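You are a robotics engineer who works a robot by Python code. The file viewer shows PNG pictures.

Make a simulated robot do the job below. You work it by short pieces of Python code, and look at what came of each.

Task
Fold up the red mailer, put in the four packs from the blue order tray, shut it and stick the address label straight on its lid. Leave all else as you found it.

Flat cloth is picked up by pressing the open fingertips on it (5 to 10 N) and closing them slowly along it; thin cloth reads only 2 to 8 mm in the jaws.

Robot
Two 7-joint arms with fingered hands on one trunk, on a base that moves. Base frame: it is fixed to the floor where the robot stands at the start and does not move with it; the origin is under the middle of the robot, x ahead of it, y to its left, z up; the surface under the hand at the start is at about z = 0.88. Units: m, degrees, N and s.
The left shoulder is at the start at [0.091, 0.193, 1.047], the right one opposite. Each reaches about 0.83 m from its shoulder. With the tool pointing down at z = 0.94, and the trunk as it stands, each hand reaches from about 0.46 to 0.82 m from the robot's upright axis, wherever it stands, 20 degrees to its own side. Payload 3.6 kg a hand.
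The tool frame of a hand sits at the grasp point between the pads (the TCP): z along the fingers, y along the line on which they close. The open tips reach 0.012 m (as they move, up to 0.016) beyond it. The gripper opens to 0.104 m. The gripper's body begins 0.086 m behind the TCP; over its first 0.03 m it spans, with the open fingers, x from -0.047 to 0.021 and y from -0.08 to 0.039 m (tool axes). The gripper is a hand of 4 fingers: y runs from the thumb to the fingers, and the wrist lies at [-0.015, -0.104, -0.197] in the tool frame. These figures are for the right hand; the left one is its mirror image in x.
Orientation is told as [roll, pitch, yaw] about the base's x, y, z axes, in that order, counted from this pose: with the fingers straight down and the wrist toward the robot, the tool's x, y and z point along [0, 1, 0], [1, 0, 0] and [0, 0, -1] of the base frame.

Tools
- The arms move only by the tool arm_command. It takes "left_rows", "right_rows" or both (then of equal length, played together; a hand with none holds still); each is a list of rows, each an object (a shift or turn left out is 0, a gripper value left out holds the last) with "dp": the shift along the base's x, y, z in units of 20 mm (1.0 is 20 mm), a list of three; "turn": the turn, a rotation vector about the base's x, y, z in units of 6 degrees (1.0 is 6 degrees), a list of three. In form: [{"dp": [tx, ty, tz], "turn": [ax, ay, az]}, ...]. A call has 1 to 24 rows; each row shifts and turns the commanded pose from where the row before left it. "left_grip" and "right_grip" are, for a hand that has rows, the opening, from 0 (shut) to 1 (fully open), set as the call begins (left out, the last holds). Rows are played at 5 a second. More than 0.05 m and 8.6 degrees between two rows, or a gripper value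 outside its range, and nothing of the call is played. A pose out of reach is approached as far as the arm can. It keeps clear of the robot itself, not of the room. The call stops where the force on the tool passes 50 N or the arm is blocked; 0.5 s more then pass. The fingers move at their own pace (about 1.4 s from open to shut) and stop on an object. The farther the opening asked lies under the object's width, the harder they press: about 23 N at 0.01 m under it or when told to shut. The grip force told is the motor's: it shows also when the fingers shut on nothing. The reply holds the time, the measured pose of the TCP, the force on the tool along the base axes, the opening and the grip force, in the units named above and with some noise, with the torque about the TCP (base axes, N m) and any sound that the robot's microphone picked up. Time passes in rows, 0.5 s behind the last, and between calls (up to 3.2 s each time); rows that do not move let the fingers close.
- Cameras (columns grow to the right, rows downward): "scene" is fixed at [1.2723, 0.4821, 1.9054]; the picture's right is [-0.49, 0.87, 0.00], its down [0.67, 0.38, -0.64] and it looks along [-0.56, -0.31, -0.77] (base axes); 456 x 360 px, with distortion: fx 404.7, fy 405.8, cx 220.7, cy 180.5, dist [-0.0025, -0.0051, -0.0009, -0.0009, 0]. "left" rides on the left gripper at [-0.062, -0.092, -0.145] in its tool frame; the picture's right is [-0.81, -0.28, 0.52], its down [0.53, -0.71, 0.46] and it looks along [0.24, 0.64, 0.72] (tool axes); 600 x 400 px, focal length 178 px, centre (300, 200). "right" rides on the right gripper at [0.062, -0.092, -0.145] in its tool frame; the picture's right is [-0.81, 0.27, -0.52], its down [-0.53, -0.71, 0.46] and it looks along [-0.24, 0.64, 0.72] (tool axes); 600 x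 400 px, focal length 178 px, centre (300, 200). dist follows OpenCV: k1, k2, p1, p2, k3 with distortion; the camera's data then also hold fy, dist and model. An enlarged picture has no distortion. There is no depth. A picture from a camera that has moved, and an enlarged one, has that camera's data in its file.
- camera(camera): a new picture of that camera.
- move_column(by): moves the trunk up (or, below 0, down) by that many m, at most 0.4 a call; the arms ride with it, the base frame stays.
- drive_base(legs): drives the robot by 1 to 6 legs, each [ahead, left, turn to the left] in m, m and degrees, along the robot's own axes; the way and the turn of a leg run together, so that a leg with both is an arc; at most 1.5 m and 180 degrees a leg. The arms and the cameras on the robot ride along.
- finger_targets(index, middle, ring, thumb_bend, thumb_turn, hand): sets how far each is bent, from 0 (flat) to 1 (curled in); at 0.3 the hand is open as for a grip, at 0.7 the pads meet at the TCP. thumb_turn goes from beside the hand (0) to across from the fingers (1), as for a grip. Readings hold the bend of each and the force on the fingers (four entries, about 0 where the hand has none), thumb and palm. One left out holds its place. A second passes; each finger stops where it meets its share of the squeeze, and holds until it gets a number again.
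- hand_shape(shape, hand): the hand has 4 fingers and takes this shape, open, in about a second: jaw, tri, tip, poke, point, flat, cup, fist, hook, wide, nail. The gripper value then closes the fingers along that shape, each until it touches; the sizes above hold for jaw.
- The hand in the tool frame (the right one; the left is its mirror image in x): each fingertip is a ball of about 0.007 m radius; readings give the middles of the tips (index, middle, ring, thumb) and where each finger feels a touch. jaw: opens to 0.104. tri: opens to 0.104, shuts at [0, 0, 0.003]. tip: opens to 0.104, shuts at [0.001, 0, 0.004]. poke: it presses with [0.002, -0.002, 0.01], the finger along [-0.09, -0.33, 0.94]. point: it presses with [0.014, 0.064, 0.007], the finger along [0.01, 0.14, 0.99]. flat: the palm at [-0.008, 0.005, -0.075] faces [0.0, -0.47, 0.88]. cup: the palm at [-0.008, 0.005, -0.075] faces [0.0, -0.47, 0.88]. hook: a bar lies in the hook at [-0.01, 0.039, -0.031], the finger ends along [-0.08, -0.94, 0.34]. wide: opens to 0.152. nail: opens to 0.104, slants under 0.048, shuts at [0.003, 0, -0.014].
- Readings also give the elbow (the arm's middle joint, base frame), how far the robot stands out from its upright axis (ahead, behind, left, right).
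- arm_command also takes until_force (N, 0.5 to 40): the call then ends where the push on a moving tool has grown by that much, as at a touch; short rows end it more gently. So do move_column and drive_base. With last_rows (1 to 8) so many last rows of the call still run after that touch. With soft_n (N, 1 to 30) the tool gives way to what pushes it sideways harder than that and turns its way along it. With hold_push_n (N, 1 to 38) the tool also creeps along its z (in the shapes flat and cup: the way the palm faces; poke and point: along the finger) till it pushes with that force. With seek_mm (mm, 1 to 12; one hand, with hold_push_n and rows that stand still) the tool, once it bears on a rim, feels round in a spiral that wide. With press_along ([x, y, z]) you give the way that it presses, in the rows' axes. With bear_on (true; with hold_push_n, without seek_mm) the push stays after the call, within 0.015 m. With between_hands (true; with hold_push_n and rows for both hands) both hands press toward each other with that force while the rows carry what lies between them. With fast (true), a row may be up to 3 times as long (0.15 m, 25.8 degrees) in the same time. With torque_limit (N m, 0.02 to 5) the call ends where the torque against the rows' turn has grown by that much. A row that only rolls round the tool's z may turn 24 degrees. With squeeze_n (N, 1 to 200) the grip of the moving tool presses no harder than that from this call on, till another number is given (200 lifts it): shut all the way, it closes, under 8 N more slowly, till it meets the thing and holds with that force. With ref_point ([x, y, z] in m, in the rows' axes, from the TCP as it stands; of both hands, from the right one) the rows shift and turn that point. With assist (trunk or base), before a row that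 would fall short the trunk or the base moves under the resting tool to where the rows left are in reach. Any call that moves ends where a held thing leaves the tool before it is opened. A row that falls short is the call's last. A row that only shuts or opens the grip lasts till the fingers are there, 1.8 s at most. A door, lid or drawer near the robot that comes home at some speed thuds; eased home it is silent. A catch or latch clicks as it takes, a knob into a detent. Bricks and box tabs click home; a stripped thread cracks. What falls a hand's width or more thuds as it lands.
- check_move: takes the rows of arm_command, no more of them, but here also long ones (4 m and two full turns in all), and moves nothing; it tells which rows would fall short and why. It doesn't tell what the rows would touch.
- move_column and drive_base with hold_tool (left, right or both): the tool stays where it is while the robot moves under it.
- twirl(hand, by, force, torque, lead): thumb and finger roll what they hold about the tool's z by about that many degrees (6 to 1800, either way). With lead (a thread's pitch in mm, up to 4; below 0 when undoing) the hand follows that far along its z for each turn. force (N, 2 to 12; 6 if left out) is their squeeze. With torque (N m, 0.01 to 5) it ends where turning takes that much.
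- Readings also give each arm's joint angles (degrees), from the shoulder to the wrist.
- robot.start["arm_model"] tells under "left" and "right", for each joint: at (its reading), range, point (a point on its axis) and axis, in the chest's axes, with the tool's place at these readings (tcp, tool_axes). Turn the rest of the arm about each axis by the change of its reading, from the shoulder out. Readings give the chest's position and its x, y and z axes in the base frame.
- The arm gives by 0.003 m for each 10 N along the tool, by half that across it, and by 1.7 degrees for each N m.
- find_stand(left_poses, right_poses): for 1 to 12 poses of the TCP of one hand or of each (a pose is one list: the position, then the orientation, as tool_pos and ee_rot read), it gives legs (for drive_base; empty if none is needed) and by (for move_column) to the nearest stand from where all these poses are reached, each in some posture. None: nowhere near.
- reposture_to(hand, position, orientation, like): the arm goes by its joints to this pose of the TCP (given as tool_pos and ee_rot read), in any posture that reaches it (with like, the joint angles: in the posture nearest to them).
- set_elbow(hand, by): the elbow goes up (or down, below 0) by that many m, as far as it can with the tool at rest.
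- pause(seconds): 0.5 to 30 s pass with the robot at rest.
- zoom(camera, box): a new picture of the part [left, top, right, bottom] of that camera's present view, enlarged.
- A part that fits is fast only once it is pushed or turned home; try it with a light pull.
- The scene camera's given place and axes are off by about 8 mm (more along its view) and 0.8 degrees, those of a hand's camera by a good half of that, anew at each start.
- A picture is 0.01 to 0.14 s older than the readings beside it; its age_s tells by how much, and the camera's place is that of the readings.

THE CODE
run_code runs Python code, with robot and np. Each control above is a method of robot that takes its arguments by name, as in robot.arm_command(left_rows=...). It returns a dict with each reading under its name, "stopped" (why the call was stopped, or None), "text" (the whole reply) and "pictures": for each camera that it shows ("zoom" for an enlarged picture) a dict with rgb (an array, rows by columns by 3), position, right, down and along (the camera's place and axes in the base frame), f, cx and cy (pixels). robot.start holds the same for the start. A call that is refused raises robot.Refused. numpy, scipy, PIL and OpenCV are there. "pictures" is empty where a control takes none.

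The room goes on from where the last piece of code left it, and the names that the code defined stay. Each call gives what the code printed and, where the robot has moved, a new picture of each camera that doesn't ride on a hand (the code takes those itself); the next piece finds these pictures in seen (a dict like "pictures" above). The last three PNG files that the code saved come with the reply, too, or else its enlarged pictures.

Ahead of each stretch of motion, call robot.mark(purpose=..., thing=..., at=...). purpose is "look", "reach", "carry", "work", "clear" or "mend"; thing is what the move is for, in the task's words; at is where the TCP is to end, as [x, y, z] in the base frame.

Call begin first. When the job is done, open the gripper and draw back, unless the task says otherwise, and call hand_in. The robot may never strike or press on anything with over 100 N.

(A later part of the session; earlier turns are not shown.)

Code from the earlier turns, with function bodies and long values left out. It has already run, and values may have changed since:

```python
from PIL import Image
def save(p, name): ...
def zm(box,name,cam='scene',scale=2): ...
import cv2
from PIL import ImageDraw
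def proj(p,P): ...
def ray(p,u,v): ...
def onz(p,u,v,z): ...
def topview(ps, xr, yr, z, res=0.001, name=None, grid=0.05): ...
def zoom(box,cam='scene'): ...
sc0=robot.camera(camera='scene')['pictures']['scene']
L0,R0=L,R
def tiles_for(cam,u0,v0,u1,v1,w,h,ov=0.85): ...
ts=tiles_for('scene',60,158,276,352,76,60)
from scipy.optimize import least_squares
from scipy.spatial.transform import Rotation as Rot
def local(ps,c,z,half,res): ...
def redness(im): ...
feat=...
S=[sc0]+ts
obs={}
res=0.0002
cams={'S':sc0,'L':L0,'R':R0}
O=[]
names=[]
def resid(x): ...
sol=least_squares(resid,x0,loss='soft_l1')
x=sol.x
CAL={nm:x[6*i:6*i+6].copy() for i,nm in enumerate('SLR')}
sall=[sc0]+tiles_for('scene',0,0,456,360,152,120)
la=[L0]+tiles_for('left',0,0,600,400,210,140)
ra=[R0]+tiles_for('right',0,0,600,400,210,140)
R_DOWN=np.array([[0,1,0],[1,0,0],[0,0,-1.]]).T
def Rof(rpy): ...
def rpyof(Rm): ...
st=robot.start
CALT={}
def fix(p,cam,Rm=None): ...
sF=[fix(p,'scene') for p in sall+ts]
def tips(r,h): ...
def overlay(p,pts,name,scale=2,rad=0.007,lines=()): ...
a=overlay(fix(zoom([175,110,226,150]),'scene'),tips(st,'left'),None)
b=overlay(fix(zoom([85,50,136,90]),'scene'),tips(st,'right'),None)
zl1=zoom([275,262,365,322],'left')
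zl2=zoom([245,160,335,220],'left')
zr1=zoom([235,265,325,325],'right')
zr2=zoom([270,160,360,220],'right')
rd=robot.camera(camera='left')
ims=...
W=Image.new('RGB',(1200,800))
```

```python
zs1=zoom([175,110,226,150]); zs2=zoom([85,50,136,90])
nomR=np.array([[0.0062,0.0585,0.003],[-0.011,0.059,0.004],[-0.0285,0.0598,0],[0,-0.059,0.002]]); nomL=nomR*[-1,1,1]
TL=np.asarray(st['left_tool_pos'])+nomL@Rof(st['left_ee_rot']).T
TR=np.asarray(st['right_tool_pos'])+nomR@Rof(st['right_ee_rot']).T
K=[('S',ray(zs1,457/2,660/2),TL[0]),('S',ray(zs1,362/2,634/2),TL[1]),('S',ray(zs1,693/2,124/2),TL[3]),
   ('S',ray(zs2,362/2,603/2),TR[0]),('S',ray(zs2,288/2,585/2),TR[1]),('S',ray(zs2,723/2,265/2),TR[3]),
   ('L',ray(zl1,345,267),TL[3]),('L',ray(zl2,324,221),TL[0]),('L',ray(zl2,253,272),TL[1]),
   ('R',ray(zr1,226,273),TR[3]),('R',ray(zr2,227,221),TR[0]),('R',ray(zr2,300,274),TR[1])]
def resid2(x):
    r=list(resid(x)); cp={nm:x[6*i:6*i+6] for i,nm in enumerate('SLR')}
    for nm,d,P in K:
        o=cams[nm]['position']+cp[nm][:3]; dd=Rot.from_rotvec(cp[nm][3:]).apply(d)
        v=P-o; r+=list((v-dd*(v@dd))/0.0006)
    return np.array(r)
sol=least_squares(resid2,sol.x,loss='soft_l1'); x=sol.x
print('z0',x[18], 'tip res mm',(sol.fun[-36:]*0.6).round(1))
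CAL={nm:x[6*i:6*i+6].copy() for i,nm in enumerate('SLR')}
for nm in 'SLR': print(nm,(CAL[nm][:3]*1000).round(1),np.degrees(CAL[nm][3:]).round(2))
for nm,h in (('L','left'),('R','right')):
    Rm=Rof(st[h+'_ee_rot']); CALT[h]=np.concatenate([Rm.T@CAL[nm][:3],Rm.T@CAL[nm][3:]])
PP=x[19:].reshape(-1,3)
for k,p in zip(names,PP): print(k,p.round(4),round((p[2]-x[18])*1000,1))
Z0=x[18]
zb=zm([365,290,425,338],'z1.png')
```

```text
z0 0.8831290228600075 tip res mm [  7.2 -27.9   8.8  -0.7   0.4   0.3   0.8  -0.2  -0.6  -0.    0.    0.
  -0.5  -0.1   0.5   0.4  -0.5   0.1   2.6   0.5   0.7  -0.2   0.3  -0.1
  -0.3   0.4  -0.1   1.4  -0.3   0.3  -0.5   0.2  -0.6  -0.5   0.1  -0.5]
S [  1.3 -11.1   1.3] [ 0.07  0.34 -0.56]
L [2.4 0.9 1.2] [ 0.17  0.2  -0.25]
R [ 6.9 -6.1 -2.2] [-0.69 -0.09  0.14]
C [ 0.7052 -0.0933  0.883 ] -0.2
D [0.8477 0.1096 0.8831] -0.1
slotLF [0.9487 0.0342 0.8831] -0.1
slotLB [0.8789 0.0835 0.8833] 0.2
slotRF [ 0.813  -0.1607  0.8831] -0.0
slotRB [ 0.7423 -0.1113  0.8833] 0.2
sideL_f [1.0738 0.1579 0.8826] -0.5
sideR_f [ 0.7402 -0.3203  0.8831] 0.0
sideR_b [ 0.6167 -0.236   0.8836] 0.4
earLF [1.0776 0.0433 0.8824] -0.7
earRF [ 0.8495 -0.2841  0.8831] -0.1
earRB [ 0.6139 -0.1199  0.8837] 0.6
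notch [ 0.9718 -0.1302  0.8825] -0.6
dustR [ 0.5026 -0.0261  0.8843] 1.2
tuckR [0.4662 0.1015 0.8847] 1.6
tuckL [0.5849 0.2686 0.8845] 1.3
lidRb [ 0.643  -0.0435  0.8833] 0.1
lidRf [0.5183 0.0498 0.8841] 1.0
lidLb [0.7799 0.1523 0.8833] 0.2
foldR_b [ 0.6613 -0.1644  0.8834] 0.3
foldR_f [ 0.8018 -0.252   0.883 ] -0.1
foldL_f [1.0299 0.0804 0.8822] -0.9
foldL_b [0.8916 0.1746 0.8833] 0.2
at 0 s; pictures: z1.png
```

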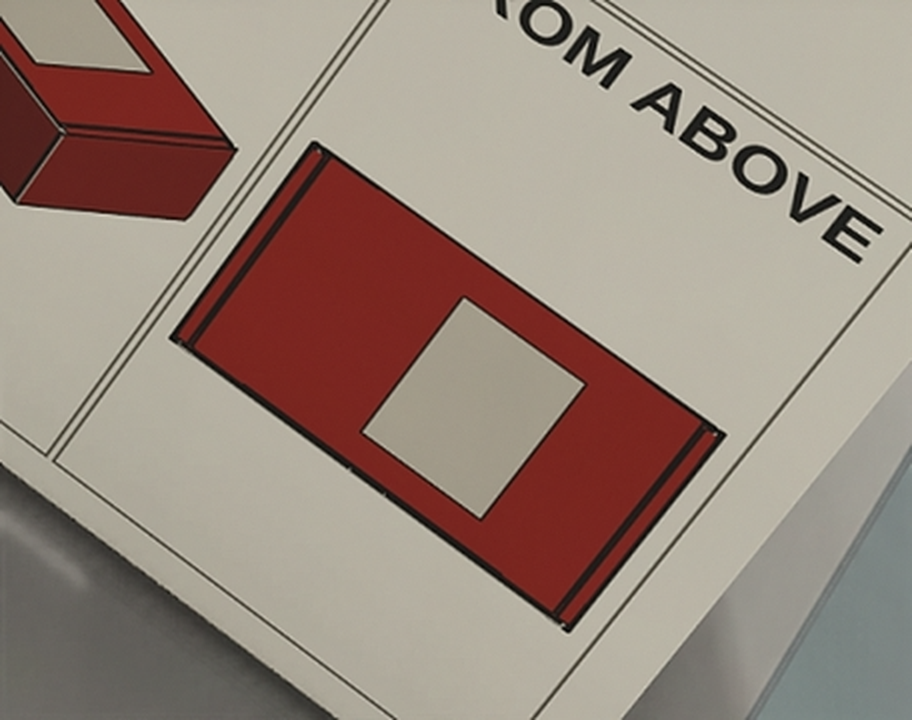

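```python
K[0]=('S',K[0][1],TL[2])
sol=least_squares(resid2,sol.x,loss='soft_l1'); x=sol.x
CAL={nm:x[6*i:6*i+6].copy() for i,nm in enumerate('SLR')}
for nm,h in (('L','left'),('R','right')):
    Rm=Rof(st[h+'_ee_rot']); CALT[h]=np.concatenate([Rm.T@CAL[nm][:3],Rm.T@CAL[nm][3:]])
Z0=x[18]; print(Z0,(sol.fun[-36:]*0.6).round(1))
H=cv2.getPerspectiveTransform(np.float32([[317,142],[726,434],[569,632],[169,337]]),np.float32([[-125,84],[125,84],[125,-84],[-125,-84]]))
print(cv2.perspectiveTransform(np.float32([[[465,296],[587,384],[481,520],[360,431],[367,481]]]),H).round(1))
PP=x[19:].reshape(-1,3); Pn=dict(zip(names,PP))
cen=(Pn['slotLF']+Pn['slotLB']+Pn['slotRF']+Pn['slotRB'])/4
bd=(Pn['sideR_f']-Pn['sideL_f']); ang=np.degrees(np.arctan2(bd[1],bd[0]))-90
print('centre',cen,'heading of a',ang%360)
MB={'o':np.array([cen[0],cen[1],Z0-0.0028]),'h':ang%360}
def Mrot(M=None):
    M=M or MB; return Rot.from_euler('z',M['h'],degrees=True).as_matrix()
def m2w(p,M=None):
    M=M or MB; return np.asarray(p,float)@Mrot(M).T+M['o']
def w2m(p,M=None):
    M=M or MB; return (np.asarray(p,float)-M['o'])@Mrot(M)
def mview(ps,ar,br,z,res=0.0005,name=None,grid=0.02,M=None):
    qs=[]
    for p in ps:
        q=dict(p); q['position']=w2m(p['position'],M)
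        for k in ('right','down','along'): q[k]=np.asarray(p[k])@Mrot(M)
        qs.append(q)
    return topview(qs,ar,br,z,res,name,grid)
sF=[fix(p,'scene') for p in sall+ts]
mview(sF,(-0.2,0.44),(-0.32,0.32),0.0028,0.0005,'top.png',0.05)
```

```text
0.8831360733054711 [-0.6  0.3  0.3 -0.2 -0.1  0.2  1.2 -0.6 -0.8  0.  -0.   0.  -0.4 -0.1
  0.5  0.3 -0.4  0.1  3.   0.3  0.7 -0.1  0.1 -0.1 -0.1  0.1 -0.   1.3
 -0.2  0.3 -0.6  0.2 -0.6 -0.5  0.1 -0.6]
[[[-17.9  57.6]
  [ 56.7  57.3]
  [ 56.9 -58.3]
  [-18.2 -58.2]
  [  0.1 -82.9]]]
centre [ 0.8454504  -0.03801661  0.88320192] heading of a 145.17228859277515
at 0 s; pictures: top.png
```

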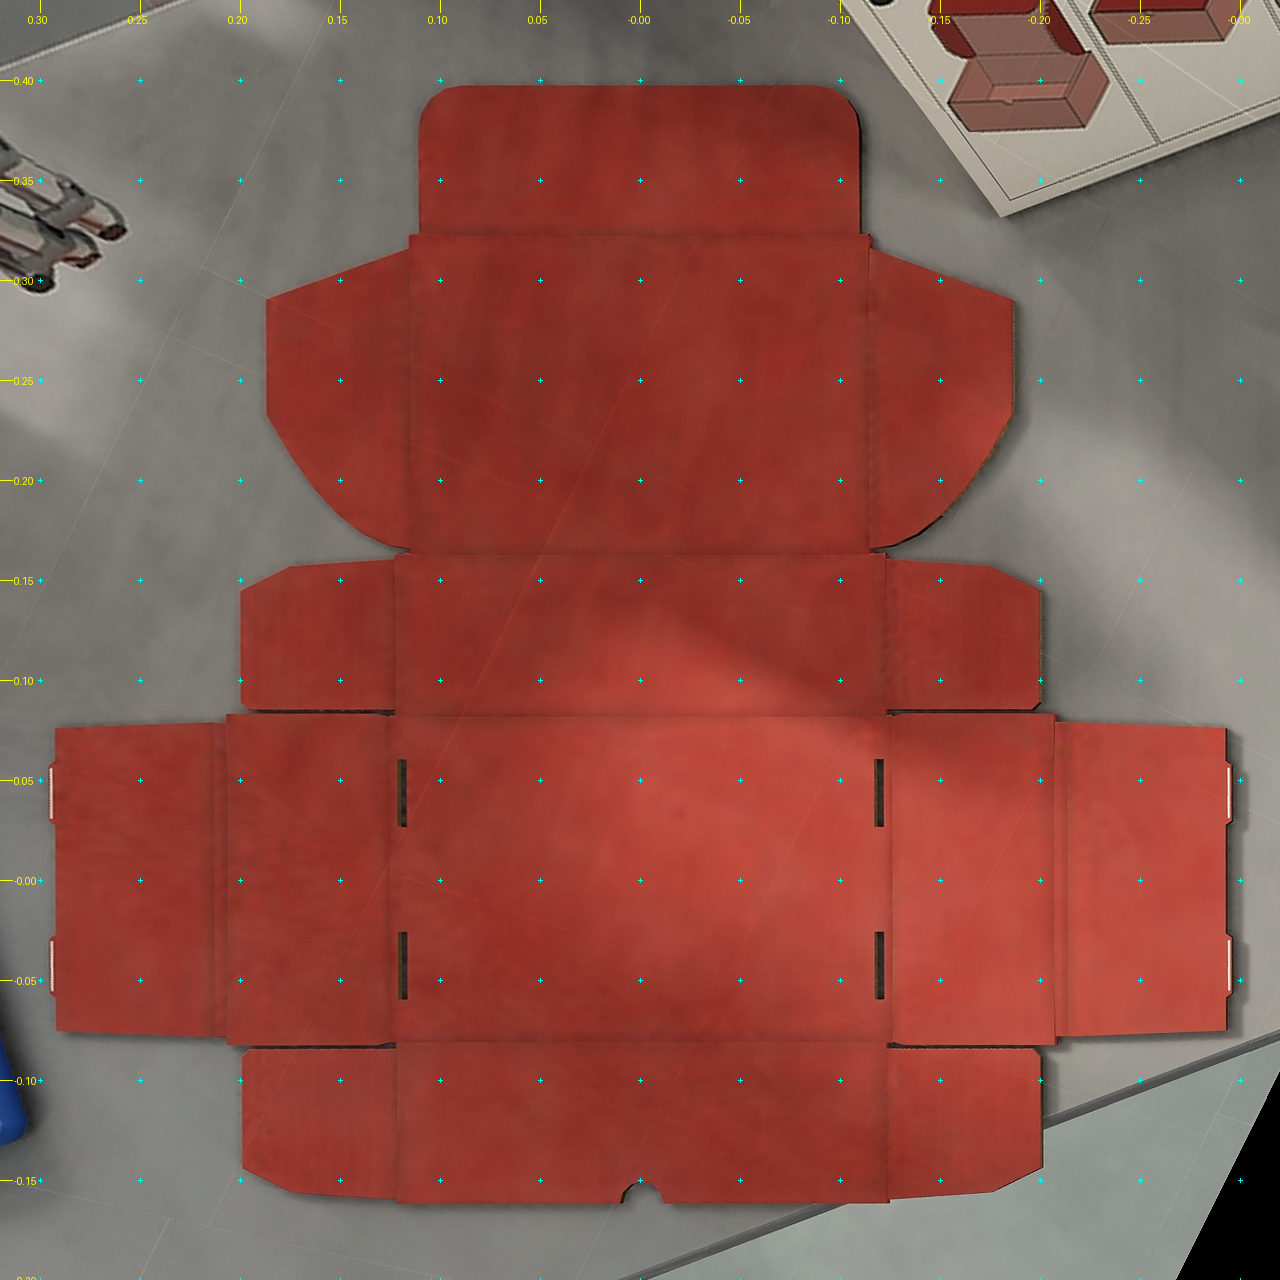

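```python
THT=-14.0
def R2(d): c,s=np.cos(np.radians(d)),np.sin(np.radians(d)); return np.array([[c,-s],[s,c]])
def t2w(p): return R2(THT)@np.asarray(p,float)
def w2t(p): return R2(-THT)@np.asarray(p,float)[:2]
last=dict(st)
def show(r,hands=('left','right'),more=False):
    global last
    last=r
    s='t=%.1f stop=%s'%(r['time_s'],r['stopped'])
    for h in hands:
        s+='\n %s M%s rpy%s F%s w%.4f ff%s j%s el%s'%(h,w2m(r[h+'_tool_pos']).round(4),np.round(r[h+'_ee_rot'],1),(np.asarray(r[h+'_force'])@Mrot()).round(1),r[h+'_gripper_width'],r[h+'_finger forces'],np.round(r[h+'_joint angles']).astype(int),w2m(r[h+'_elbow']).round(2))
    known=('time_s','left_','right_','trunk travel','robot x','stands out','chest ')
    extra=[l for l in r['text'].split('\n') if l.strip() and not l.startswith(known)]
    if extra: s+='\n  '+' | '.join(extra)
    if more: s+='\n base %s chest %s %s trunk %s out %s'%(r['robot x, y, heading'],r['chest position'],r['chest axes'][2],r['trunk travel left (down, up)'],r['stands out'])
    print(s); return r
robot.mark(purpose='reach',thing='red mailer',at=[0.85,-0.04,1.0])
r=show(robot.move_column(by=0.12),more=True)
def leg_twist(p0,h0,p1,h1):
    d=R2(-h0)@(np.asarray(p1)-np.asarray(p0)); th=h1-h0
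    if abs(th)>1e-6: d=R2(-th/2)@d*(np.radians(th/2)/np.sin(np.radians(th/2)))
    return [float(d[0]),float(d[1]),float(th)]
b=r['robot x, y, heading']
p1=t2w([0.0,-0.58]); p2=t2w([0.13,-0.82])
legs=[leg_twist(b[:2],b[2],p1,b[2]),leg_twist(p1,b[2],p2,38)]
print(legs,p2)
r=show(robot.drive_base(legs=legs),more=True)
print(w2t(r['robot x, y, heading'][:2]))
save(robot.camera(camera='right')['pictures']['right'],'r.png'); save(robot.camera(camera='left')['pictures']['left'],'l.png')
```

```text
t=2.0 stop=None
 left M[0.2638 0.0852 0.3843] rpy[-0.1  0.2  0.2] F[ 0.8 -0.2 -0.1] w0.1038 ff[0.1, 0.0, 0.1, 0.1, 0.1, 0.0] j[ 132   10  -46   71   52 -115   43] el[0.54 0.06 0.37]
 right M[0.1403 0.5382 0.3176] rpy[-0.1  0.1  0. ] F[-0.  -0.3  0.4] w0.1035 ff[0.0, 0.0, 0.0, 0.0, 0.0, 0.0] j[ 39 103  24 107 100 -84  22] el[0.36 0.81 0.37]
 base [-0.0026, 0.0015, -0.1] chest [0.0541, -0.0006, 1.171] [0.4802, 0.0, 0.8771] trunk [-0.395, 0.141] out [0.657, 0.26, 0.301, 0.562]
[[-0.13672965060428957, -0.5645110191769691, 0.0], [-0.02184908541464758, -0.27718158415548866, 38.1]] [-0.07223751 -0.82709234]
t=10.2 stop=None
 left M[0.1704 0.6013 0.3864] rpy[ 0.   0.1 38.2] F[ 0.6 -0.1 -0.5] w0.1038 ff[0.0, 0.1, 0.0, 0.0, 0.0, 0.0] j[ 132   10  -46   71   52 -115   43] el[0.4  0.75 0.37]
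 right M[-0.2063  0.8811  0.3186] rpy[-0.1  0.  38.2] F[-0.2 -0.4  0.6] w0.1035 ff[0.0, 0.1, 0.1, 0.0, 0.0, 0.0] j[ 39 103  25 106 100 -84  22] el[-0.2   1.23  0.37]
 base [-0.0673, -0.8268, 38.1] chest [-0.0248, -0.7918, 1.1705] [0.3774, 0.2967, 0.8773] trunk [-0.394, 0.142] out [0.656, 0.26, 0.301, 0.562]
[ 0.13472012 -0.81852185]
at 10 s; pictures: scene, r.png, l.png
```

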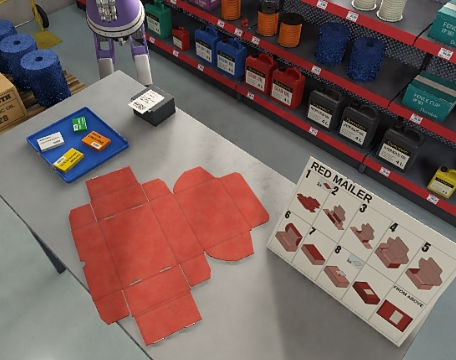

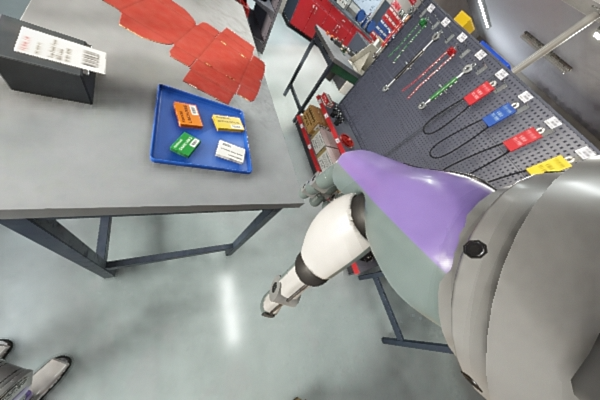

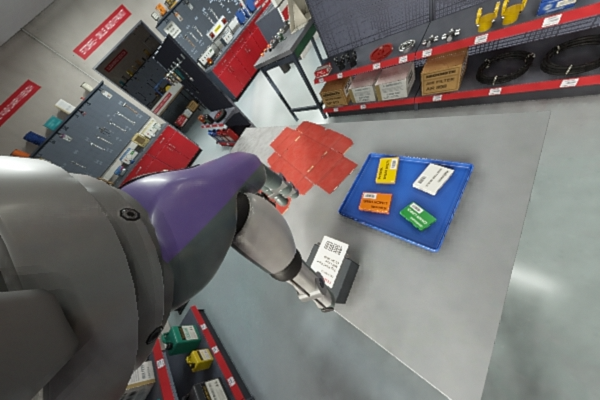

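```python
def hz(h,box): return fix(zoom(box,h),h,Rof(last[h+'_ee_rot']))
def hc(h): return fix(robot.camera(camera=h)['pictures'][h],h,Rof(last[h+'_ee_rot']))
def sz(box): return fix(zoom(box),'scene')
V1={'lprinter':hz('left',[285,228,390,298]),'rprinter':hz('right',[0,10,135,100]),'ltray':hz('left',[335,150,485,250]),'rtray':hz('right',[135,80,270,170]),
    'sprinter':sz([115,75,191,135]),'stray':sz([30,105,125,180])}
l1=hc('left'); r1=hc('right')
topview([r1,l1],(-0.8,2.6),(-2.4,1.0),0.0,0.0035,'top.png',grid=0.5)
topview([l1,r1],(-0.8,2.6),(-2.4,1.0),0.0,0.0035,'topr.png',grid=0.5)
W=Image.new('RGB',(1200,800))
for i,k in enumerate(['lprinter','rprinter','ltray','rtray']): W.paste(Image.fromarray(V1[k]['rgb']),(600*(i%2),400*(i//2)))
W.save('z1.png')
```

```text
at 10 s; pictures: top.png, topr.png, z1.png
```

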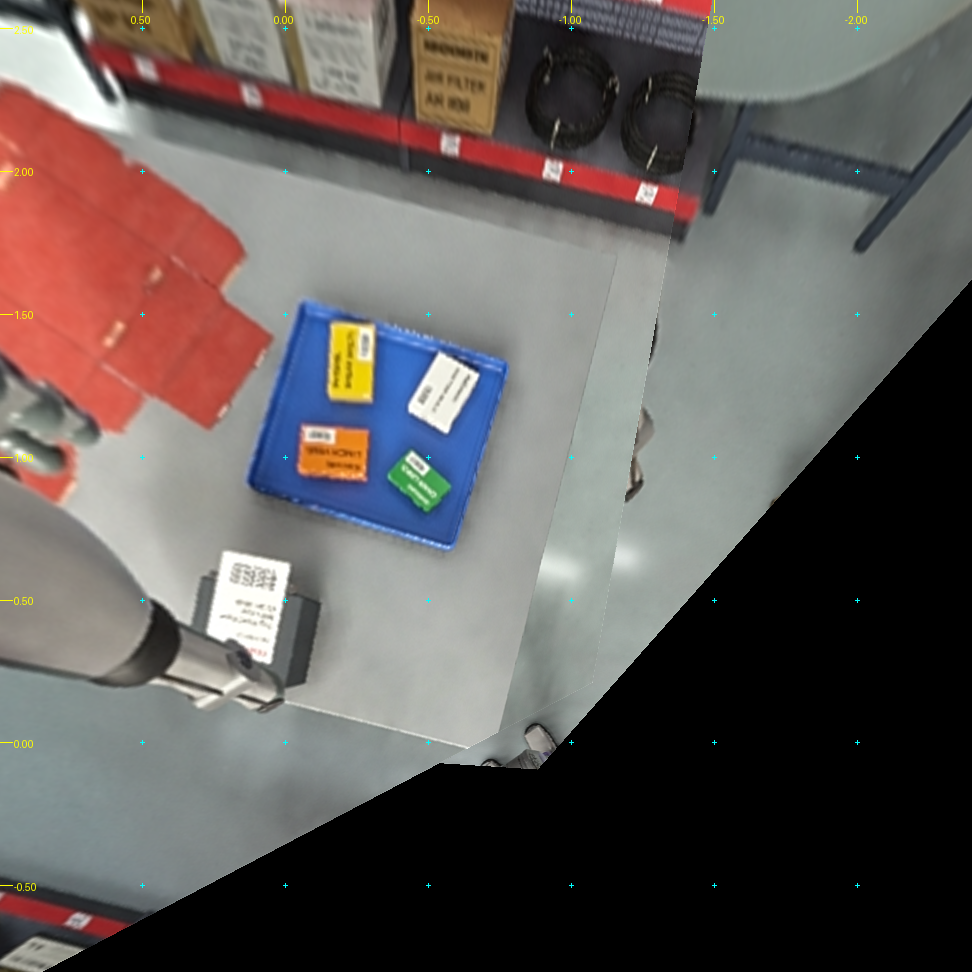

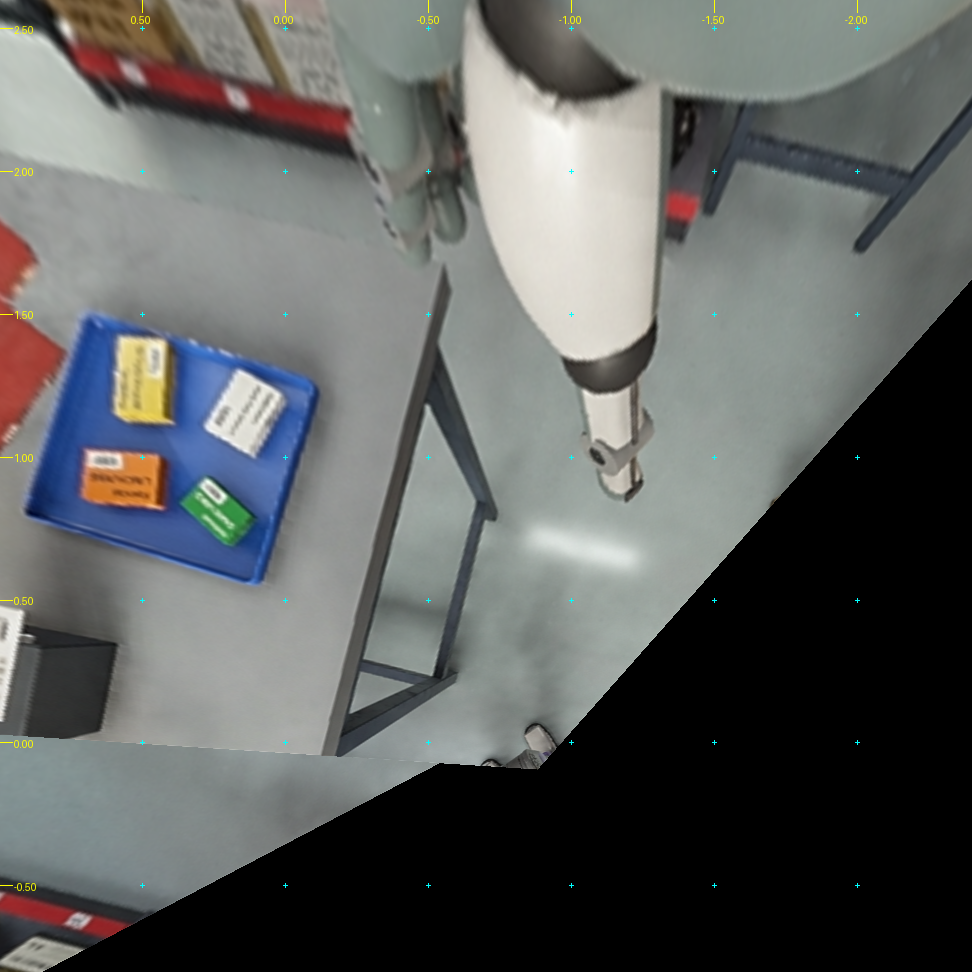

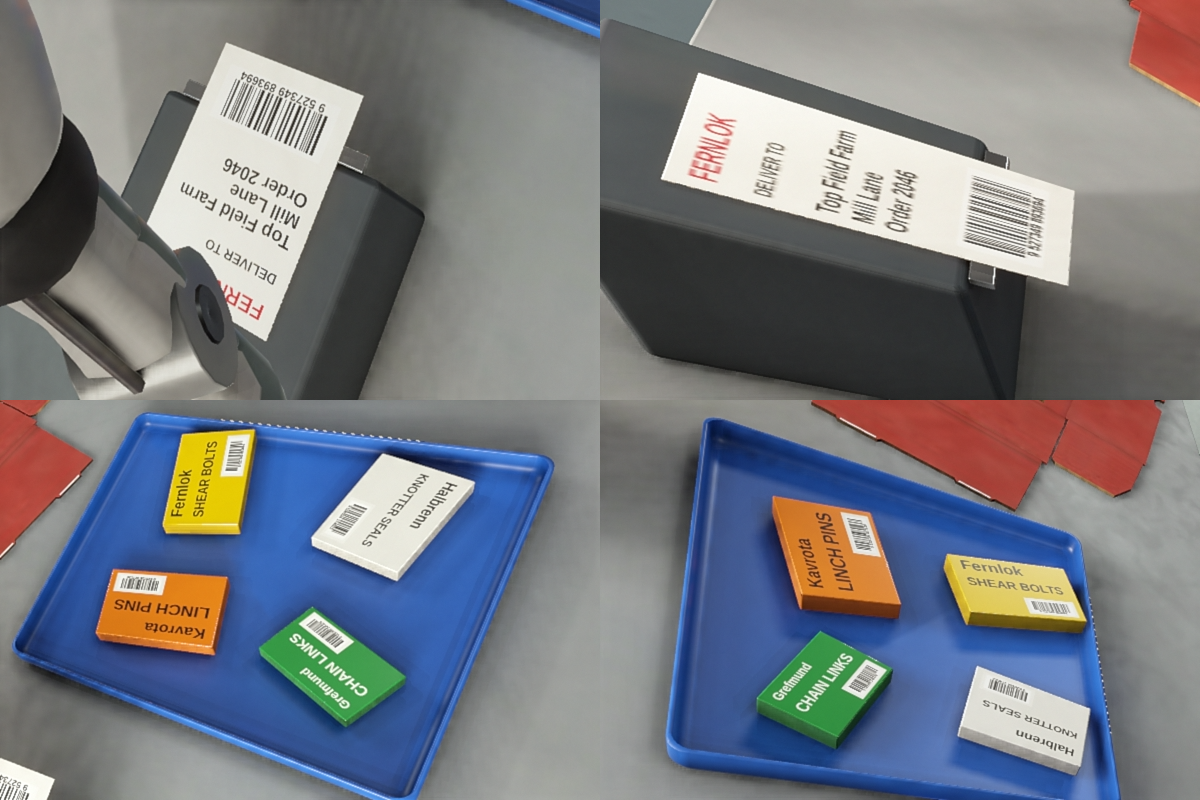

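```python
AM=robot.start['arm_model']
def fk(h,q):
    m=AM[h]; Rc=np.eye(3); tc=np.zeros(3); pts=[]
    for i in range(7):
        p=np.asarray(m['point'][i]); ax=np.asarray(m['axis'][i]); ax=ax/np.linalg.norm(ax)
        pts.append(Rc@p+tc)
        Ri=Rot.from_rotvec(ax*np.radians(q[i]-m['at'][i])).as_matrix()
        tc=tc+Rc@(p-Ri@p); Rc=Rc@Ri
    return Rc@np.asarray(m['tcp'])+tc, Rc@np.asarray(m['tool_axes']).T, np.array(pts)
def chest_of(r): return np.asarray(r['chest position']),np.asarray(r['chest axes']).T
def chest_at(a,b,dh=0,r=None):
    # chest pose if the robot stood at (a,b) of the mailer frame, facing +a
    r=r or last; c,Rc=chest_of(r); bx=r['robot x, y, heading']
    Rb=Rot.from_euler('z',bx[2],degrees=True).as_matrix(); cl=Rb.T@(c-[bx[0],bx[1],0]); Rl=Rb.T@Rc
    Rn=Rot.from_euler('z',MB['h']+dh,degrees=True).as_matrix(); o=m2w([a,b,0]); o[2]=0
    return o+Rn@cl, Rn@Rl
def ik(h,P,Rm,chest,q0,w=0.002):
    c,Rc=chest; p=Rc.T@(P-c); Rt=Rc.T@Rm; rg=np.asarray(AM[h]['range'],float)
    def f(q):
        a,b,_=fk(h,q); return np.concatenate([(a-p)*10,Rot.from_matrix(b@Rt.T).as_rotvec(),w*np.radians(q-q0)])
    s=least_squares(f,np.clip(q0,rg[:,0]+1,rg[:,1]-1),bounds=(rg[:,0],rg[:,1]))
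    _,_,pts=fk(h,s.x)
    return s.x,np.linalg.norm(s.fun[:3])/10,np.degrees(np.linalg.norm(s.fun[3:6])),pts@Rc.T+c
def ori(yaw,tilt=0,roll=0,M=None):
    # yaw from +a to the left, tilt: fingers point forward, roll: about the hand's forward axis
    return Mrot(M)@Rot.from_euler('xyz',[roll,-tilt,yaw],degrees=True).as_matrix()@R_DOWN
QN=np.array([40,40,0,80,60,-60,0.])
def test(h,pm,Rm,chest,q0=None):
    q0=np.asarray(last[h+'_joint angles']) if q0 is None else q0
    q,ep,er,pts=ik(h,m2w(pm),Rm,chest,q0)
    print(h,np.round(pm,3),'q',q.round().astype(int),'err %.4f %.1f'%(ep,er),'elbow',w2m(pts[3]).round(2),'wrist',w2m(pts[5]).round(2)); return q
for d in (0.62,0.5):
    ch=chest_at(-d,0); print('d',d)
    test('left',[0.07,0.10,0.012],ori(-70),ch)
    test('left',[0.03,0.05,0.012],ori(-70),ch)
    test('left',[0.0,0.05,0.012],ori(-45),ch)
    test('right',[-0.115,-0.07,0.04],ori(30,55),ch)
    test('right',[0.0,-0.07,0.09],ori(30,30),ch)
    test('right',[0.12,-0.26,0.012],ori(90,0),ch)
    test('right',[0.12,-0.26,0.012],ori(60,0),ch)
    test('right',[0.25,-0.15,0.05],ori(56,45),ch)
    test('right',[0.0,-0.35,0.012],ori(90,0),ch)
    test('right',[0.0,-0.13,0.03],ori(90,0),ch)
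```

```text
d 0.62
left [0.07  0.1   0.012] q [103   7 -34  22  69 -77 -68] err 0.0000 0.0 elbow [-0.24  0.21  0.22] wrist [0.05 0.2  0.21]
left [0.03  0.05  0.012] q [ 92  13 -40  54  69 -78 -47] err 0.0000 0.0 elbow [-0.26  0.25  0.16] wrist [0.01 0.15 0.21]
left [0.    0.05  0.012] q [ 87  25 -51  81  59 -70  -3] err 0.0000 0.0 elbow [-0.29  0.3   0.14] wrist [-0.06  0.13  0.21]
right [-0.115 -0.07   0.04 ] q [ 21  21 -12 126  38 -21 -17] err 0.0000 0.0 elbow [-0.56 -0.3  -0.01] wrist [-0.3  -0.19  0.07]
right [ 0.   -0.07  0.09] q [-32 147  34 109 164  29 -43] err 0.0001 0.4 elbow [-0.3  -0.35  0.39] wrist [-0.16 -0.18  0.21]
right [ 0.12  -0.26   0.012] q [ 108   18  -49   11   86  -71 -103] err 0.0184 22.4 elbow [-0.24 -0.27  0.24] wrist [ 0.03 -0.33  0.21]
right [ 0.12  -0.26   0.012] q [107  18 -40  11  78 -65 -77] err 0.0092 11.0 elbow [-0.25 -0.27  0.24] wrist [ 0.03 -0.34  0.21]
right [ 0.25 -0.15  0.05] q [ 101   10  -54   11  146  -30 -105] err 0.0366 27.6 elbow [-0.25 -0.22  0.2 ] wrist [ 0.03 -0.26  0.13]
right [ 0.    -0.35   0.012] q [ 107   29  -42   11   81  -96 -109] err 0.0037 4.7 elbow [-0.27 -0.32  0.25] wrist [-0.   -0.45  0.21]
right [ 0.   -0.13  0.03] q [ 93  18 -32  51  75 -96 -71] err 0.0000 0.0 elbow [-0.27 -0.28  0.17] wrist [ 0.02 -0.23  0.23]
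d 0.5
left [0.07  0.1   0.012] q [ 80  30 -39  85  73 -81 -35] err 0.0000 0.0 elbow [-0.2   0.33  0.12] wrist [0.05 0.2  0.21]
left [0.03  0.05  0.012] q [ 79  30 -46  96  71 -78 -23] err 0.0000 0.0 elbow [-0.2   0.33  0.12] wrist [0.01 0.15 0.21]
left [0.    0.05  0.012] q [ 81  39 -57 114  55 -72  18] err 0.0000 0.0 elbow [-0.21  0.37  0.14] wrist [-0.06  0.13  0.21]
right [-0.115 -0.07   0.04 ] q [ -5  22  -9 143  40 -14 -26] err 0.0000 0.0 elbow [-0.56 -0.3   0.02] wrist [-0.3  -0.19  0.07]
right [ 0.   -0.07  0.09] q [-21 147  23 136 164  50 -41] err 0.0000 0.0 elbow [-0.21 -0.35  0.43] wrist [-0.16 -0.18  0.21]
right [ 0.12  -0.26   0.012] q [  97   25  -27   32   72 -100  -92] err 0.0000 0.0 elbow [-0.15 -0.31  0.2 ] wrist [ 0.14 -0.36  0.21]
right [ 0.12  -0.26   0.012] q [ 82  35 -27  64  74 -85 -52] err 0.0000 0.0 elbow [-0.2  -0.36  0.14] wrist [ 0.08 -0.36  0.21]
right [ 0.25 -0.15  0.05] q [ 97  15 -11  11 101 -66 -98] err 0.0015 1.8 elbow [-0.13 -0.26  0.2 ] wrist [ 0.14 -0.33  0.12]
right [ 0.    -0.35   0.012] q [  71   49  -18   72   89 -105  -81] err 0.0000 0.0 elbow [-0.26 -0.42  0.14] wrist [ 0.02 -0.45  0.21]
right [ 0.   -0.13  0.03] q [ 74  34 -31  95  83 -95 -49] err 0.0000 0.0 elbow [-0.22 -0.36  0.11] wrist [ 0.02 -0.23  0.23]
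at 10 s; pictures: none, as the robot has not moved
```

```python
b=last['robot x, y, heading']
goal=m2w([-0.60,-0.05,0])[:2]; print(goal,w2t(goal))
pA=t2w([0.40,-0.92]); pB=t2w([1.0,-0.92]); pC=t2w([1.40,-0.55])
legs=[leg_twist(b[:2],b[2],pA,76),leg_twist(pA,76,pB,76),leg_twist(pB,76,pC,MB['h']),leg_twist(pC,MB['h'],goal,MB['h'])]
print(np.round(legs,3))
robot.mark(purpose='reach',thing='red mailer',at=[0.85,-0.04,1.26])
r=show(robot.drive_base(legs=legs),more=True)
print(w2m([*r['robot x, y, heading'][:2],0]))
save(robot.camera(camera='right')['pictures']['right'],'r.png'); save(robot.camera(camera='left')['pictures']['left'],'l.png')
```

```text
[ 1.36652978 -0.33963934] [1.40810420e+00 1.04287052e-03]
[[-1.0000e-02 -2.8900e-01  3.7900e+01]
 [-0.0000e+00 -6.0000e-01  0.0000e+00]
 [ 8.2000e-02 -5.7400e-01  6.9172e+01]
 [ 1.8800e-01 -5.1800e-01  0.0000e+00]]
t=28.9 stop=None
 left M[-0.0334 -0.0229  0.3869] rpy[-1.000e-01  0.000e+00  1.441e+02] F[-0.  -0.1 -0.3] w0.1038 ff[0.0, 0.0, 0.1, 0.0, 0.0, 0.1] j[ 132   10  -46   71   52 -115   43] el[-0.24  0.16  0.37]
 right M[-0.1981 -0.4613  0.3177] rpy[  0.    0.  144.1] F[ 0.3 -0.5  0.3] w0.1035 ff[0.0, 0.1, 0.0, 0.0, 0.1, 0.0] j[ 39 103  25 106 100 -84  22] el[-0.54 -0.55  0.36]
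  cut short: leg 3
 base [1.3796, -0.3445, 144.1] chest [1.3359, -0.3138, 1.1706] [-0.3887, 0.2821, 0.8771] trunk [-0.394, 0.142] out [0.657, 0.26, 0.301, 0.562]
[-0.61350496 -0.05347456 -0.88033607]
at 29 s; pictures: scene, r.png, l.png
```

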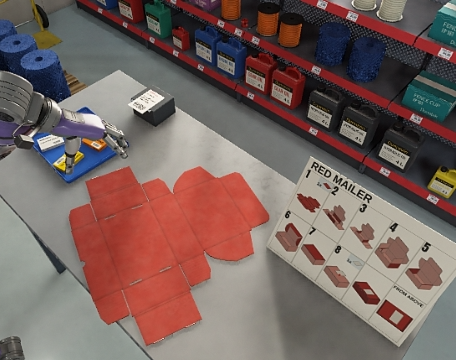

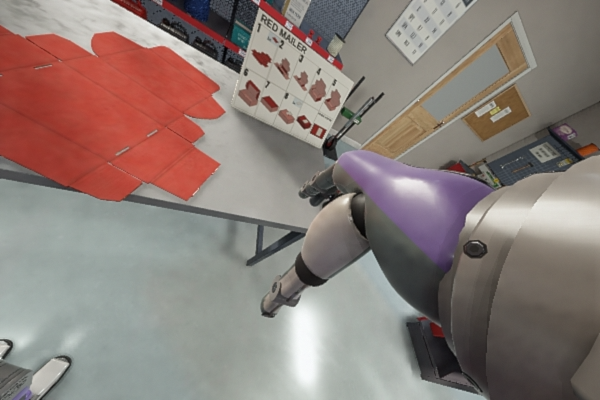

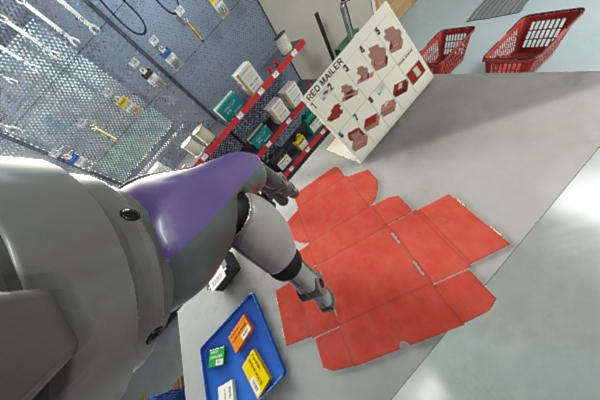

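```python
print(last['text'])
# mailer model: hinge chain in the mailer frame, heights of the inner face
TH=0.0028; HZ=TH/2
def rx(d): return Rot.from_euler('x',d,degrees=True).as_matrix()
def ry(d): return Rot.from_euler('y',d,degrees=True).as_matrix()
def hinge(p,axis,deg):
    Rm=Rot.from_rotvec(np.asarray(axis,float)*np.radians(deg)).as_matrix(); T=np.eye(4); T[:3,:3]=Rm; T[:3,3]=np.asarray(p)-Rm@np.asarray(p); return T
ANG0=dict(F=0,B=0,lid=0,tuck=0,eFL=0,eFR=0,eBL=0,eBR=0,dL=0,dR=0,oL=0,oR=0,sL=0,sR=0,iL=0,iR=0)
def panels(A,z=TH):
    A={**ANG0,**A}; P={}; T={}
    T['base']=np.eye(4); P['base']=[(-.0813,-.126),(-.0813,.126),(.0823,.126),(.0823,-.126)]
    T['F']=hinge([-.0813,0,HZ],[0,1,0],A['F']); P['F']=[(-.0813,-.1228),(-.1615,-.1228),(-.1615,.1228),(-.0813,.1228)]
    T['B']=hinge([.0823,0,HZ],[0,-1,0],A['B']); P['B']=[(.0823,-.1228),(.163,-.1228),(.163,.1228),(.0823,.1228)]
    T['lid']=T['B']@hinge([.163,0,HZ],[0,-1,0],A['lid']); P['lid']=[(.163,-.115),(.323,-.115),(.323,.115),(.163,.115)]
    T['tuck']=T['lid']@hinge([.323,0,HZ],[0,-1,0],A['tuck']); P['tuck']=[(.323,-.11),(.376,-.11),(.391,-.104),(.3975,-.089),(.3975,.089),(.391,.104),(.376,.11),(.323,.11)]
    for s,n in ((1,'L'),(-1,'R')):
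        T['eF'+n]=T['F']@hinge([0,s*.1228,HZ],[s,0,0],A['eF'+n]); P['eF'+n]=[(-.0845,s*.1228),(-.0845,s*.196),(-.088,s*.2),(-.1435,s*.2),(-.156,s*.175),(-.1595,s*.1228)]
        T['eB'+n]=T['B']@hinge([0,s*.1228,HZ],[s,0,0],A['eB'+n]); P['eB'+n]=[(.0855,s*.1228),(.0855,s*.196),(.089,s*.2),(.1445,s*.2),(.157,s*.175),(.1605,s*.1228)]
        T['d'+n]=T['lid']@hinge([0,s*.115,HZ],[s,0,0],A['d'+n]); P['d'+n]=[(.166,s*.115),(.168,s*.127),(.173,s*.138),(.182,s*.15),(.195,s*.162),(.212,s*.174),(.233,s*.187),(.291,s*.187),(.316,s*.115)]
        T['o'+n]=hinge([0,s*.126,HZ],[s,0,0],A['o'+n]); P['o'+n]=[(-.0823,s*.126),(-.0823,s*.207),(.083,s*.207),(.083,s*.126)]
        T['s'+n]=T['o'+n]@hinge([0,s*.207,HZ],[s,0,0],A['s'+n]); P['s'+n]=[(-.0785,s*.207),(-.0785,s*.2135),(.079,s*.2135),(.079,s*.207)]
        T['i'+n]=T['s'+n]@hinge([0,s*.2135,HZ],[s,0,0],A['i'+n]); P['i'+n]=[(-.0785,s*.2135),(-.075,s*.2925),(.076,s*.2925),(.079,s*.2135)]
    out={}
    for k in P:
        q=np.array([[a,b,z,1] for a,b in P[k]]); out[k]=(q@T[k].T)[:,:3]
    return out,T
def wire(A,M=None,z=TH):
    return [m2w(np.vstack([p,p[:1]]),M) for p in panels(A,z)[0].values()]
overlay(hz('left',[265,160,535,380]),[],'l.png',2,lines=wire({}))
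overlay(hz('right',[0,20,270,210]),[],'r.png',2,lines=wire({}))
overlay(sz([55,150,285,355]),[],'s.png',2,lines=wire({}))
```

```text
time_s: 28.9
left_tool_pos: [0.886, -0.0383, 1.2672]
left_ee_rot: [-0.1, 0.0, 144.1]
left_force: [0.1, 0.1, -0.3]
left_torque: [-0.02, -0.03, 0.01]
left_gripper_width: 0.1038
left_grasp_force: 0.0
left_shape: jaw
left_bend: [0.3, 0.3, 0.3, 0.3, 0.97]
left_finger forces: [0.0, 0.0, 0.1, 0.0, 0.0, 0.1]
left_fingertips: [[-0.0067, 0.0584, 0.0031], [0.0116, 0.0592, 0.0042], [0.0289, 0.0601, -0.0003], [0.0, -0.0585, 0.0016]]
left_joint angles: [132.1, 9.6, -46.3, 70.8, 51.5, -115.0, 43.1]
left_elbow: [0.9498, -0.3111, 1.254]
right_tool_pos: [1.2715, 0.2275, 1.198]
right_ee_rot: [0.0, 0.0, 144.1]
right_force: [0.1, 0.6, 0.3]
right_torque: [-0.02, -0.01, 0.02]
right_gripper_width: 0.1035
right_grasp_force: 0.1
right_shape: jaw
right_bend: [0.3, 0.3, 0.3, 0.3, 0.97]
right_finger forces: [0.0, 0.1, 0.0, 0.0, 0.1, 0.0]
right_fingertips: [[0.0059, 0.058, 0.0033], [-0.0106, 0.0591, 0.0043], [-0.0288, 0.059, -0.0005], [-0.0008, -0.0588, 0.0028]]
right_joint angles: [39.1, 103.1, 24.6, 106.5, 100.5, -84.3, 21.6]
right_elbow: [1.6031, 0.1023, 1.244]
trunk travel left (down, up): [-0.394, 0.142]
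robot x, y, heading: [1.3796, -0.3445, 144.1]
stands out: [0.657, 0.26, 0.301, 0.562]
chest position: [1.3359, -0.3138, 1.1706]
chest axes: [[-0.71, 0.5151, -0.4802], [-0.5873, -0.8094, 0.0001], [-0.3887, 0.2821, 0.8771]]
cut short: leg 3
at 29 s; pictures: l.png, r.png, s.png
```

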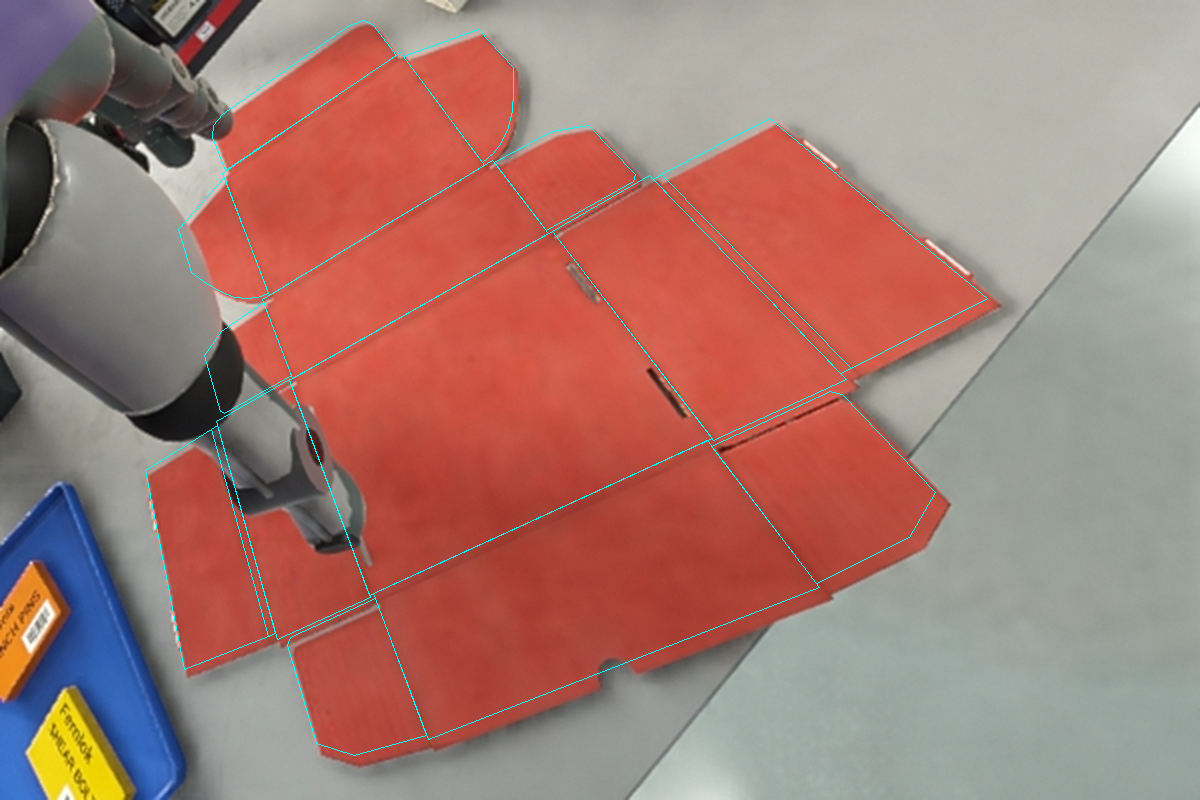

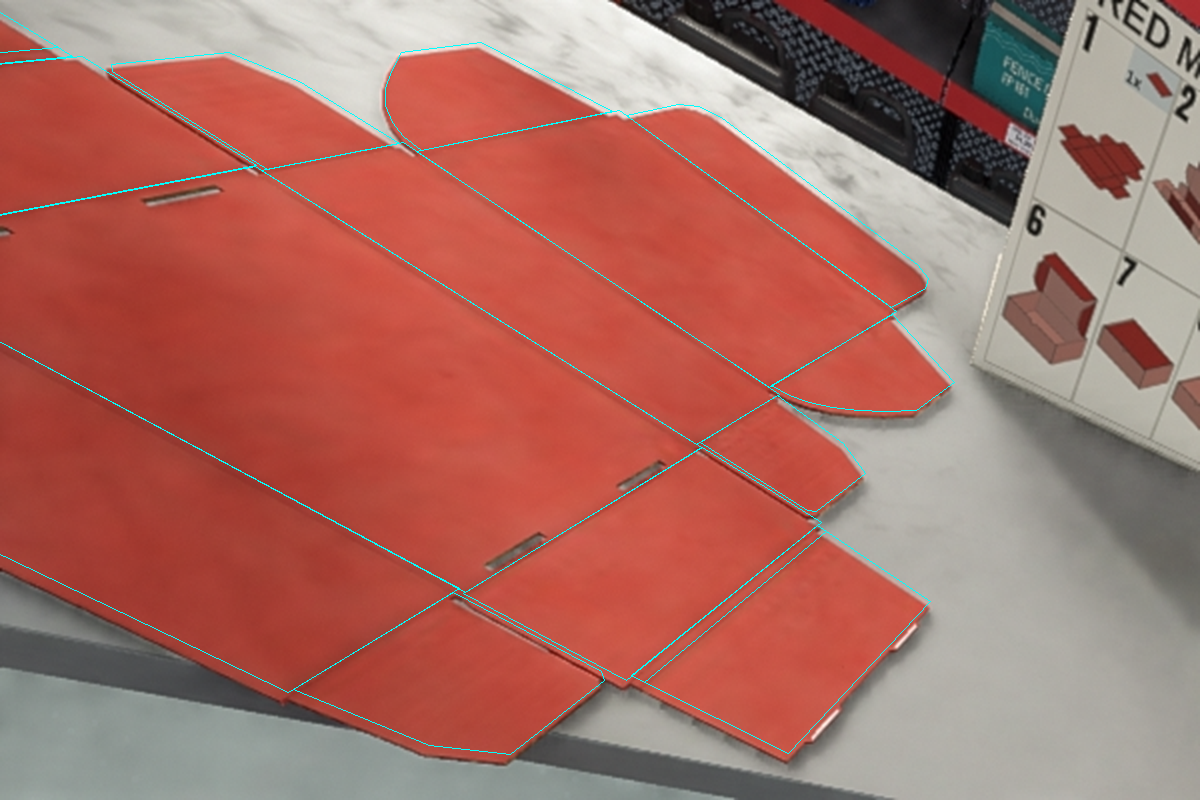

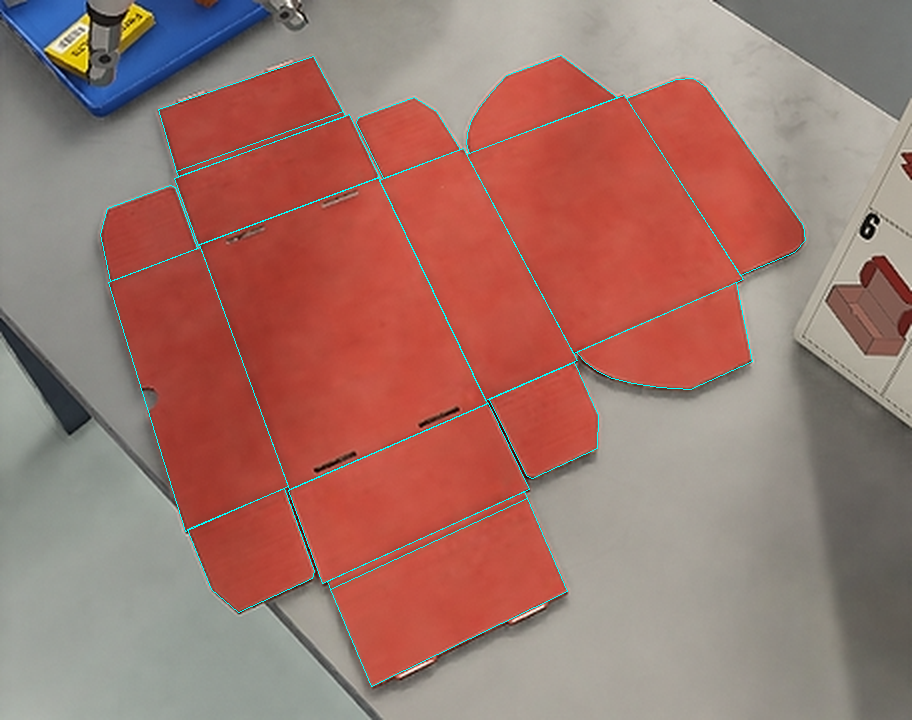

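```python
L2=robot.camera(camera='left')['pictures']['left']; R2p=robot.camera(camera='right')['pictures']['right']
LL2=[L2]+tiles_for('left',275,160,520,385,105,70); RR2=[R2p]+tiles_for('right',0,20,225,210,105,70)
shots={'S':('scene',sc0,np.eye(3)),'L':('left',L0,Rof(st['left_ee_rot'])),'R':('right',R0,Rof(st['right_ee_rot'])),
       'L2':('left',L2,Rof(last['left_ee_rot'])),'R2':('right',R2p,Rof(last['right_ee_rot']))}
OB=[(names[i],nm,d) for i,nm,d in O]
for k,(c,rr) in feat.items():
    P=obs[k]['S']; T=redness(local(S,P,0.88,0.014,res)); s=''
    for nm,ps in (('L2',LL2),('R2',RR2)):
        Q=P+[-0.004,-0.008]; I=redness(local(ps,Q,0.88,0.032,res))
        m=cv2.matchTemplate(I,T,cv2.TM_CCOEFF_NORMED); i,j=np.unravel_index(m.argmax(),m.shape)
        q=Q+np.array([-(i-(m.shape[0]-1)/2)*res,-(j-(m.shape[1]-1)/2)*res])
        s+=' %s %s %.2f'%(nm,((q-P)*1000).round(1),m.max())
        if m.max()>0.95:
            d=np.array([q[0],q[1],0.88])-shots[nm][1]['position']; OB.append((k,nm,d/np.linalg.norm(d)))
            if not any(o[0]==k and o[1]=='S' for o in OB):
                d=np.array([P[0],P[1],0.88])-sc0['position']; OB.append((k,'S',d/np.linalg.norm(d)))
    print(k,s)
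```

```text
A  L2 [-2.4 -6.6] 0.97 R2 [-11.6 -22.4] 0.97
B  L2 [-4.4 -7. ] 0.94 R2 [-22.  10.] 0.15
C  L2 [-4.  -4.8] 0.78 R2 [-22.  -21.8] 0.86
D  L2 [-2.6 -5.6] 0.92 R2 [-12. -19.] 0.82
slotLF  L2 [-2.2 -5.8] 0.99 R2 [-12.  -21.6] 0.99
slotLB  L2 [-2.4 -5. ] 0.98 R2 [-12.4 -19.8] 0.99
slotRF  L2 [  8.8 -15.6] 0.65 R2 [-21.6 -25.6] 0.17
slotRB  L2 [  7.2 -12.8] 0.54 R2 [-22.  -23.8] 0.99
sideL_f  L2 [-0.6 -5.6] 1.00 R2 [ -6.6 -20.4] 0.99
sideL_b  L2 [-1.2 -4.6] 1.00 R2 [ -7.2 -18.2] 1.00
sideR_f  L2 [-5.4 -6.6] 1.00 R2 [14. 10.] 0.00
sideR_b  L2 [-21.   3.] 1.00 R2 [14. 10.] 0.00
earLF  L2 [-1.4 -6.6] 1.00 R2 [ -9.  -22.6] 1.00
earRF  L2 [-4.6 -7.2] 1.00 R2 [14. 10.] 0.00
earRB  L2 [-22.   7.] 0.51 R2 [-22. -26.] 0.88
earLB  L2 [-2.  -4.4] 1.00 R2 [-10.  -17.4] 1.00
notch  L2 [-3.  -7.2] 1.00 R2 [14.   6.4] 0.65
dustR  L2 [-11.8 -23.4] 1.00 R2 [-22. -22.] 0.87
dustL  L2 [-2.4 -3.4] 1.00 R2 [-10.6 -15.6] 0.95
tuckR  L2 [ 11.  -15.6] 0.87 R2 [-22. -16.] 0.98
tuckL  L2 [-3.2 -3.2] 1.00 R2 [-13.4 -13.6] 1.00
lidRb  L2 [-4.6 -5.4] 0.99 R2 [-22. -20.] 0.98
lidRf  L2 [-4.2 -3.6] 1.00 R2 [-22.  -16.6] 0.97
lidLb  L2 [-2.8 -4.6] 0.99 R2 [-12.2 -17. ] 0.98
foldR_b  L2 [-18.4 -26. ] 0.57 R2 [-22.  -21.6] 0.79
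foldR_f  L2 [-4.8 -6.8] 0.99 R2 [14. 10.] 0.00
foldL_f  L2 [-1.6 -6.2] 0.99 R2 [ -9.4 -21.4] 0.98
foldL_b  L2 [-1.8 -4.8] 0.98 R2 [ -9.8 -18.2] 0.96
at 29 s; pictures: 187_zoom.png, 188_zoom.png, 189_zoom.png
```

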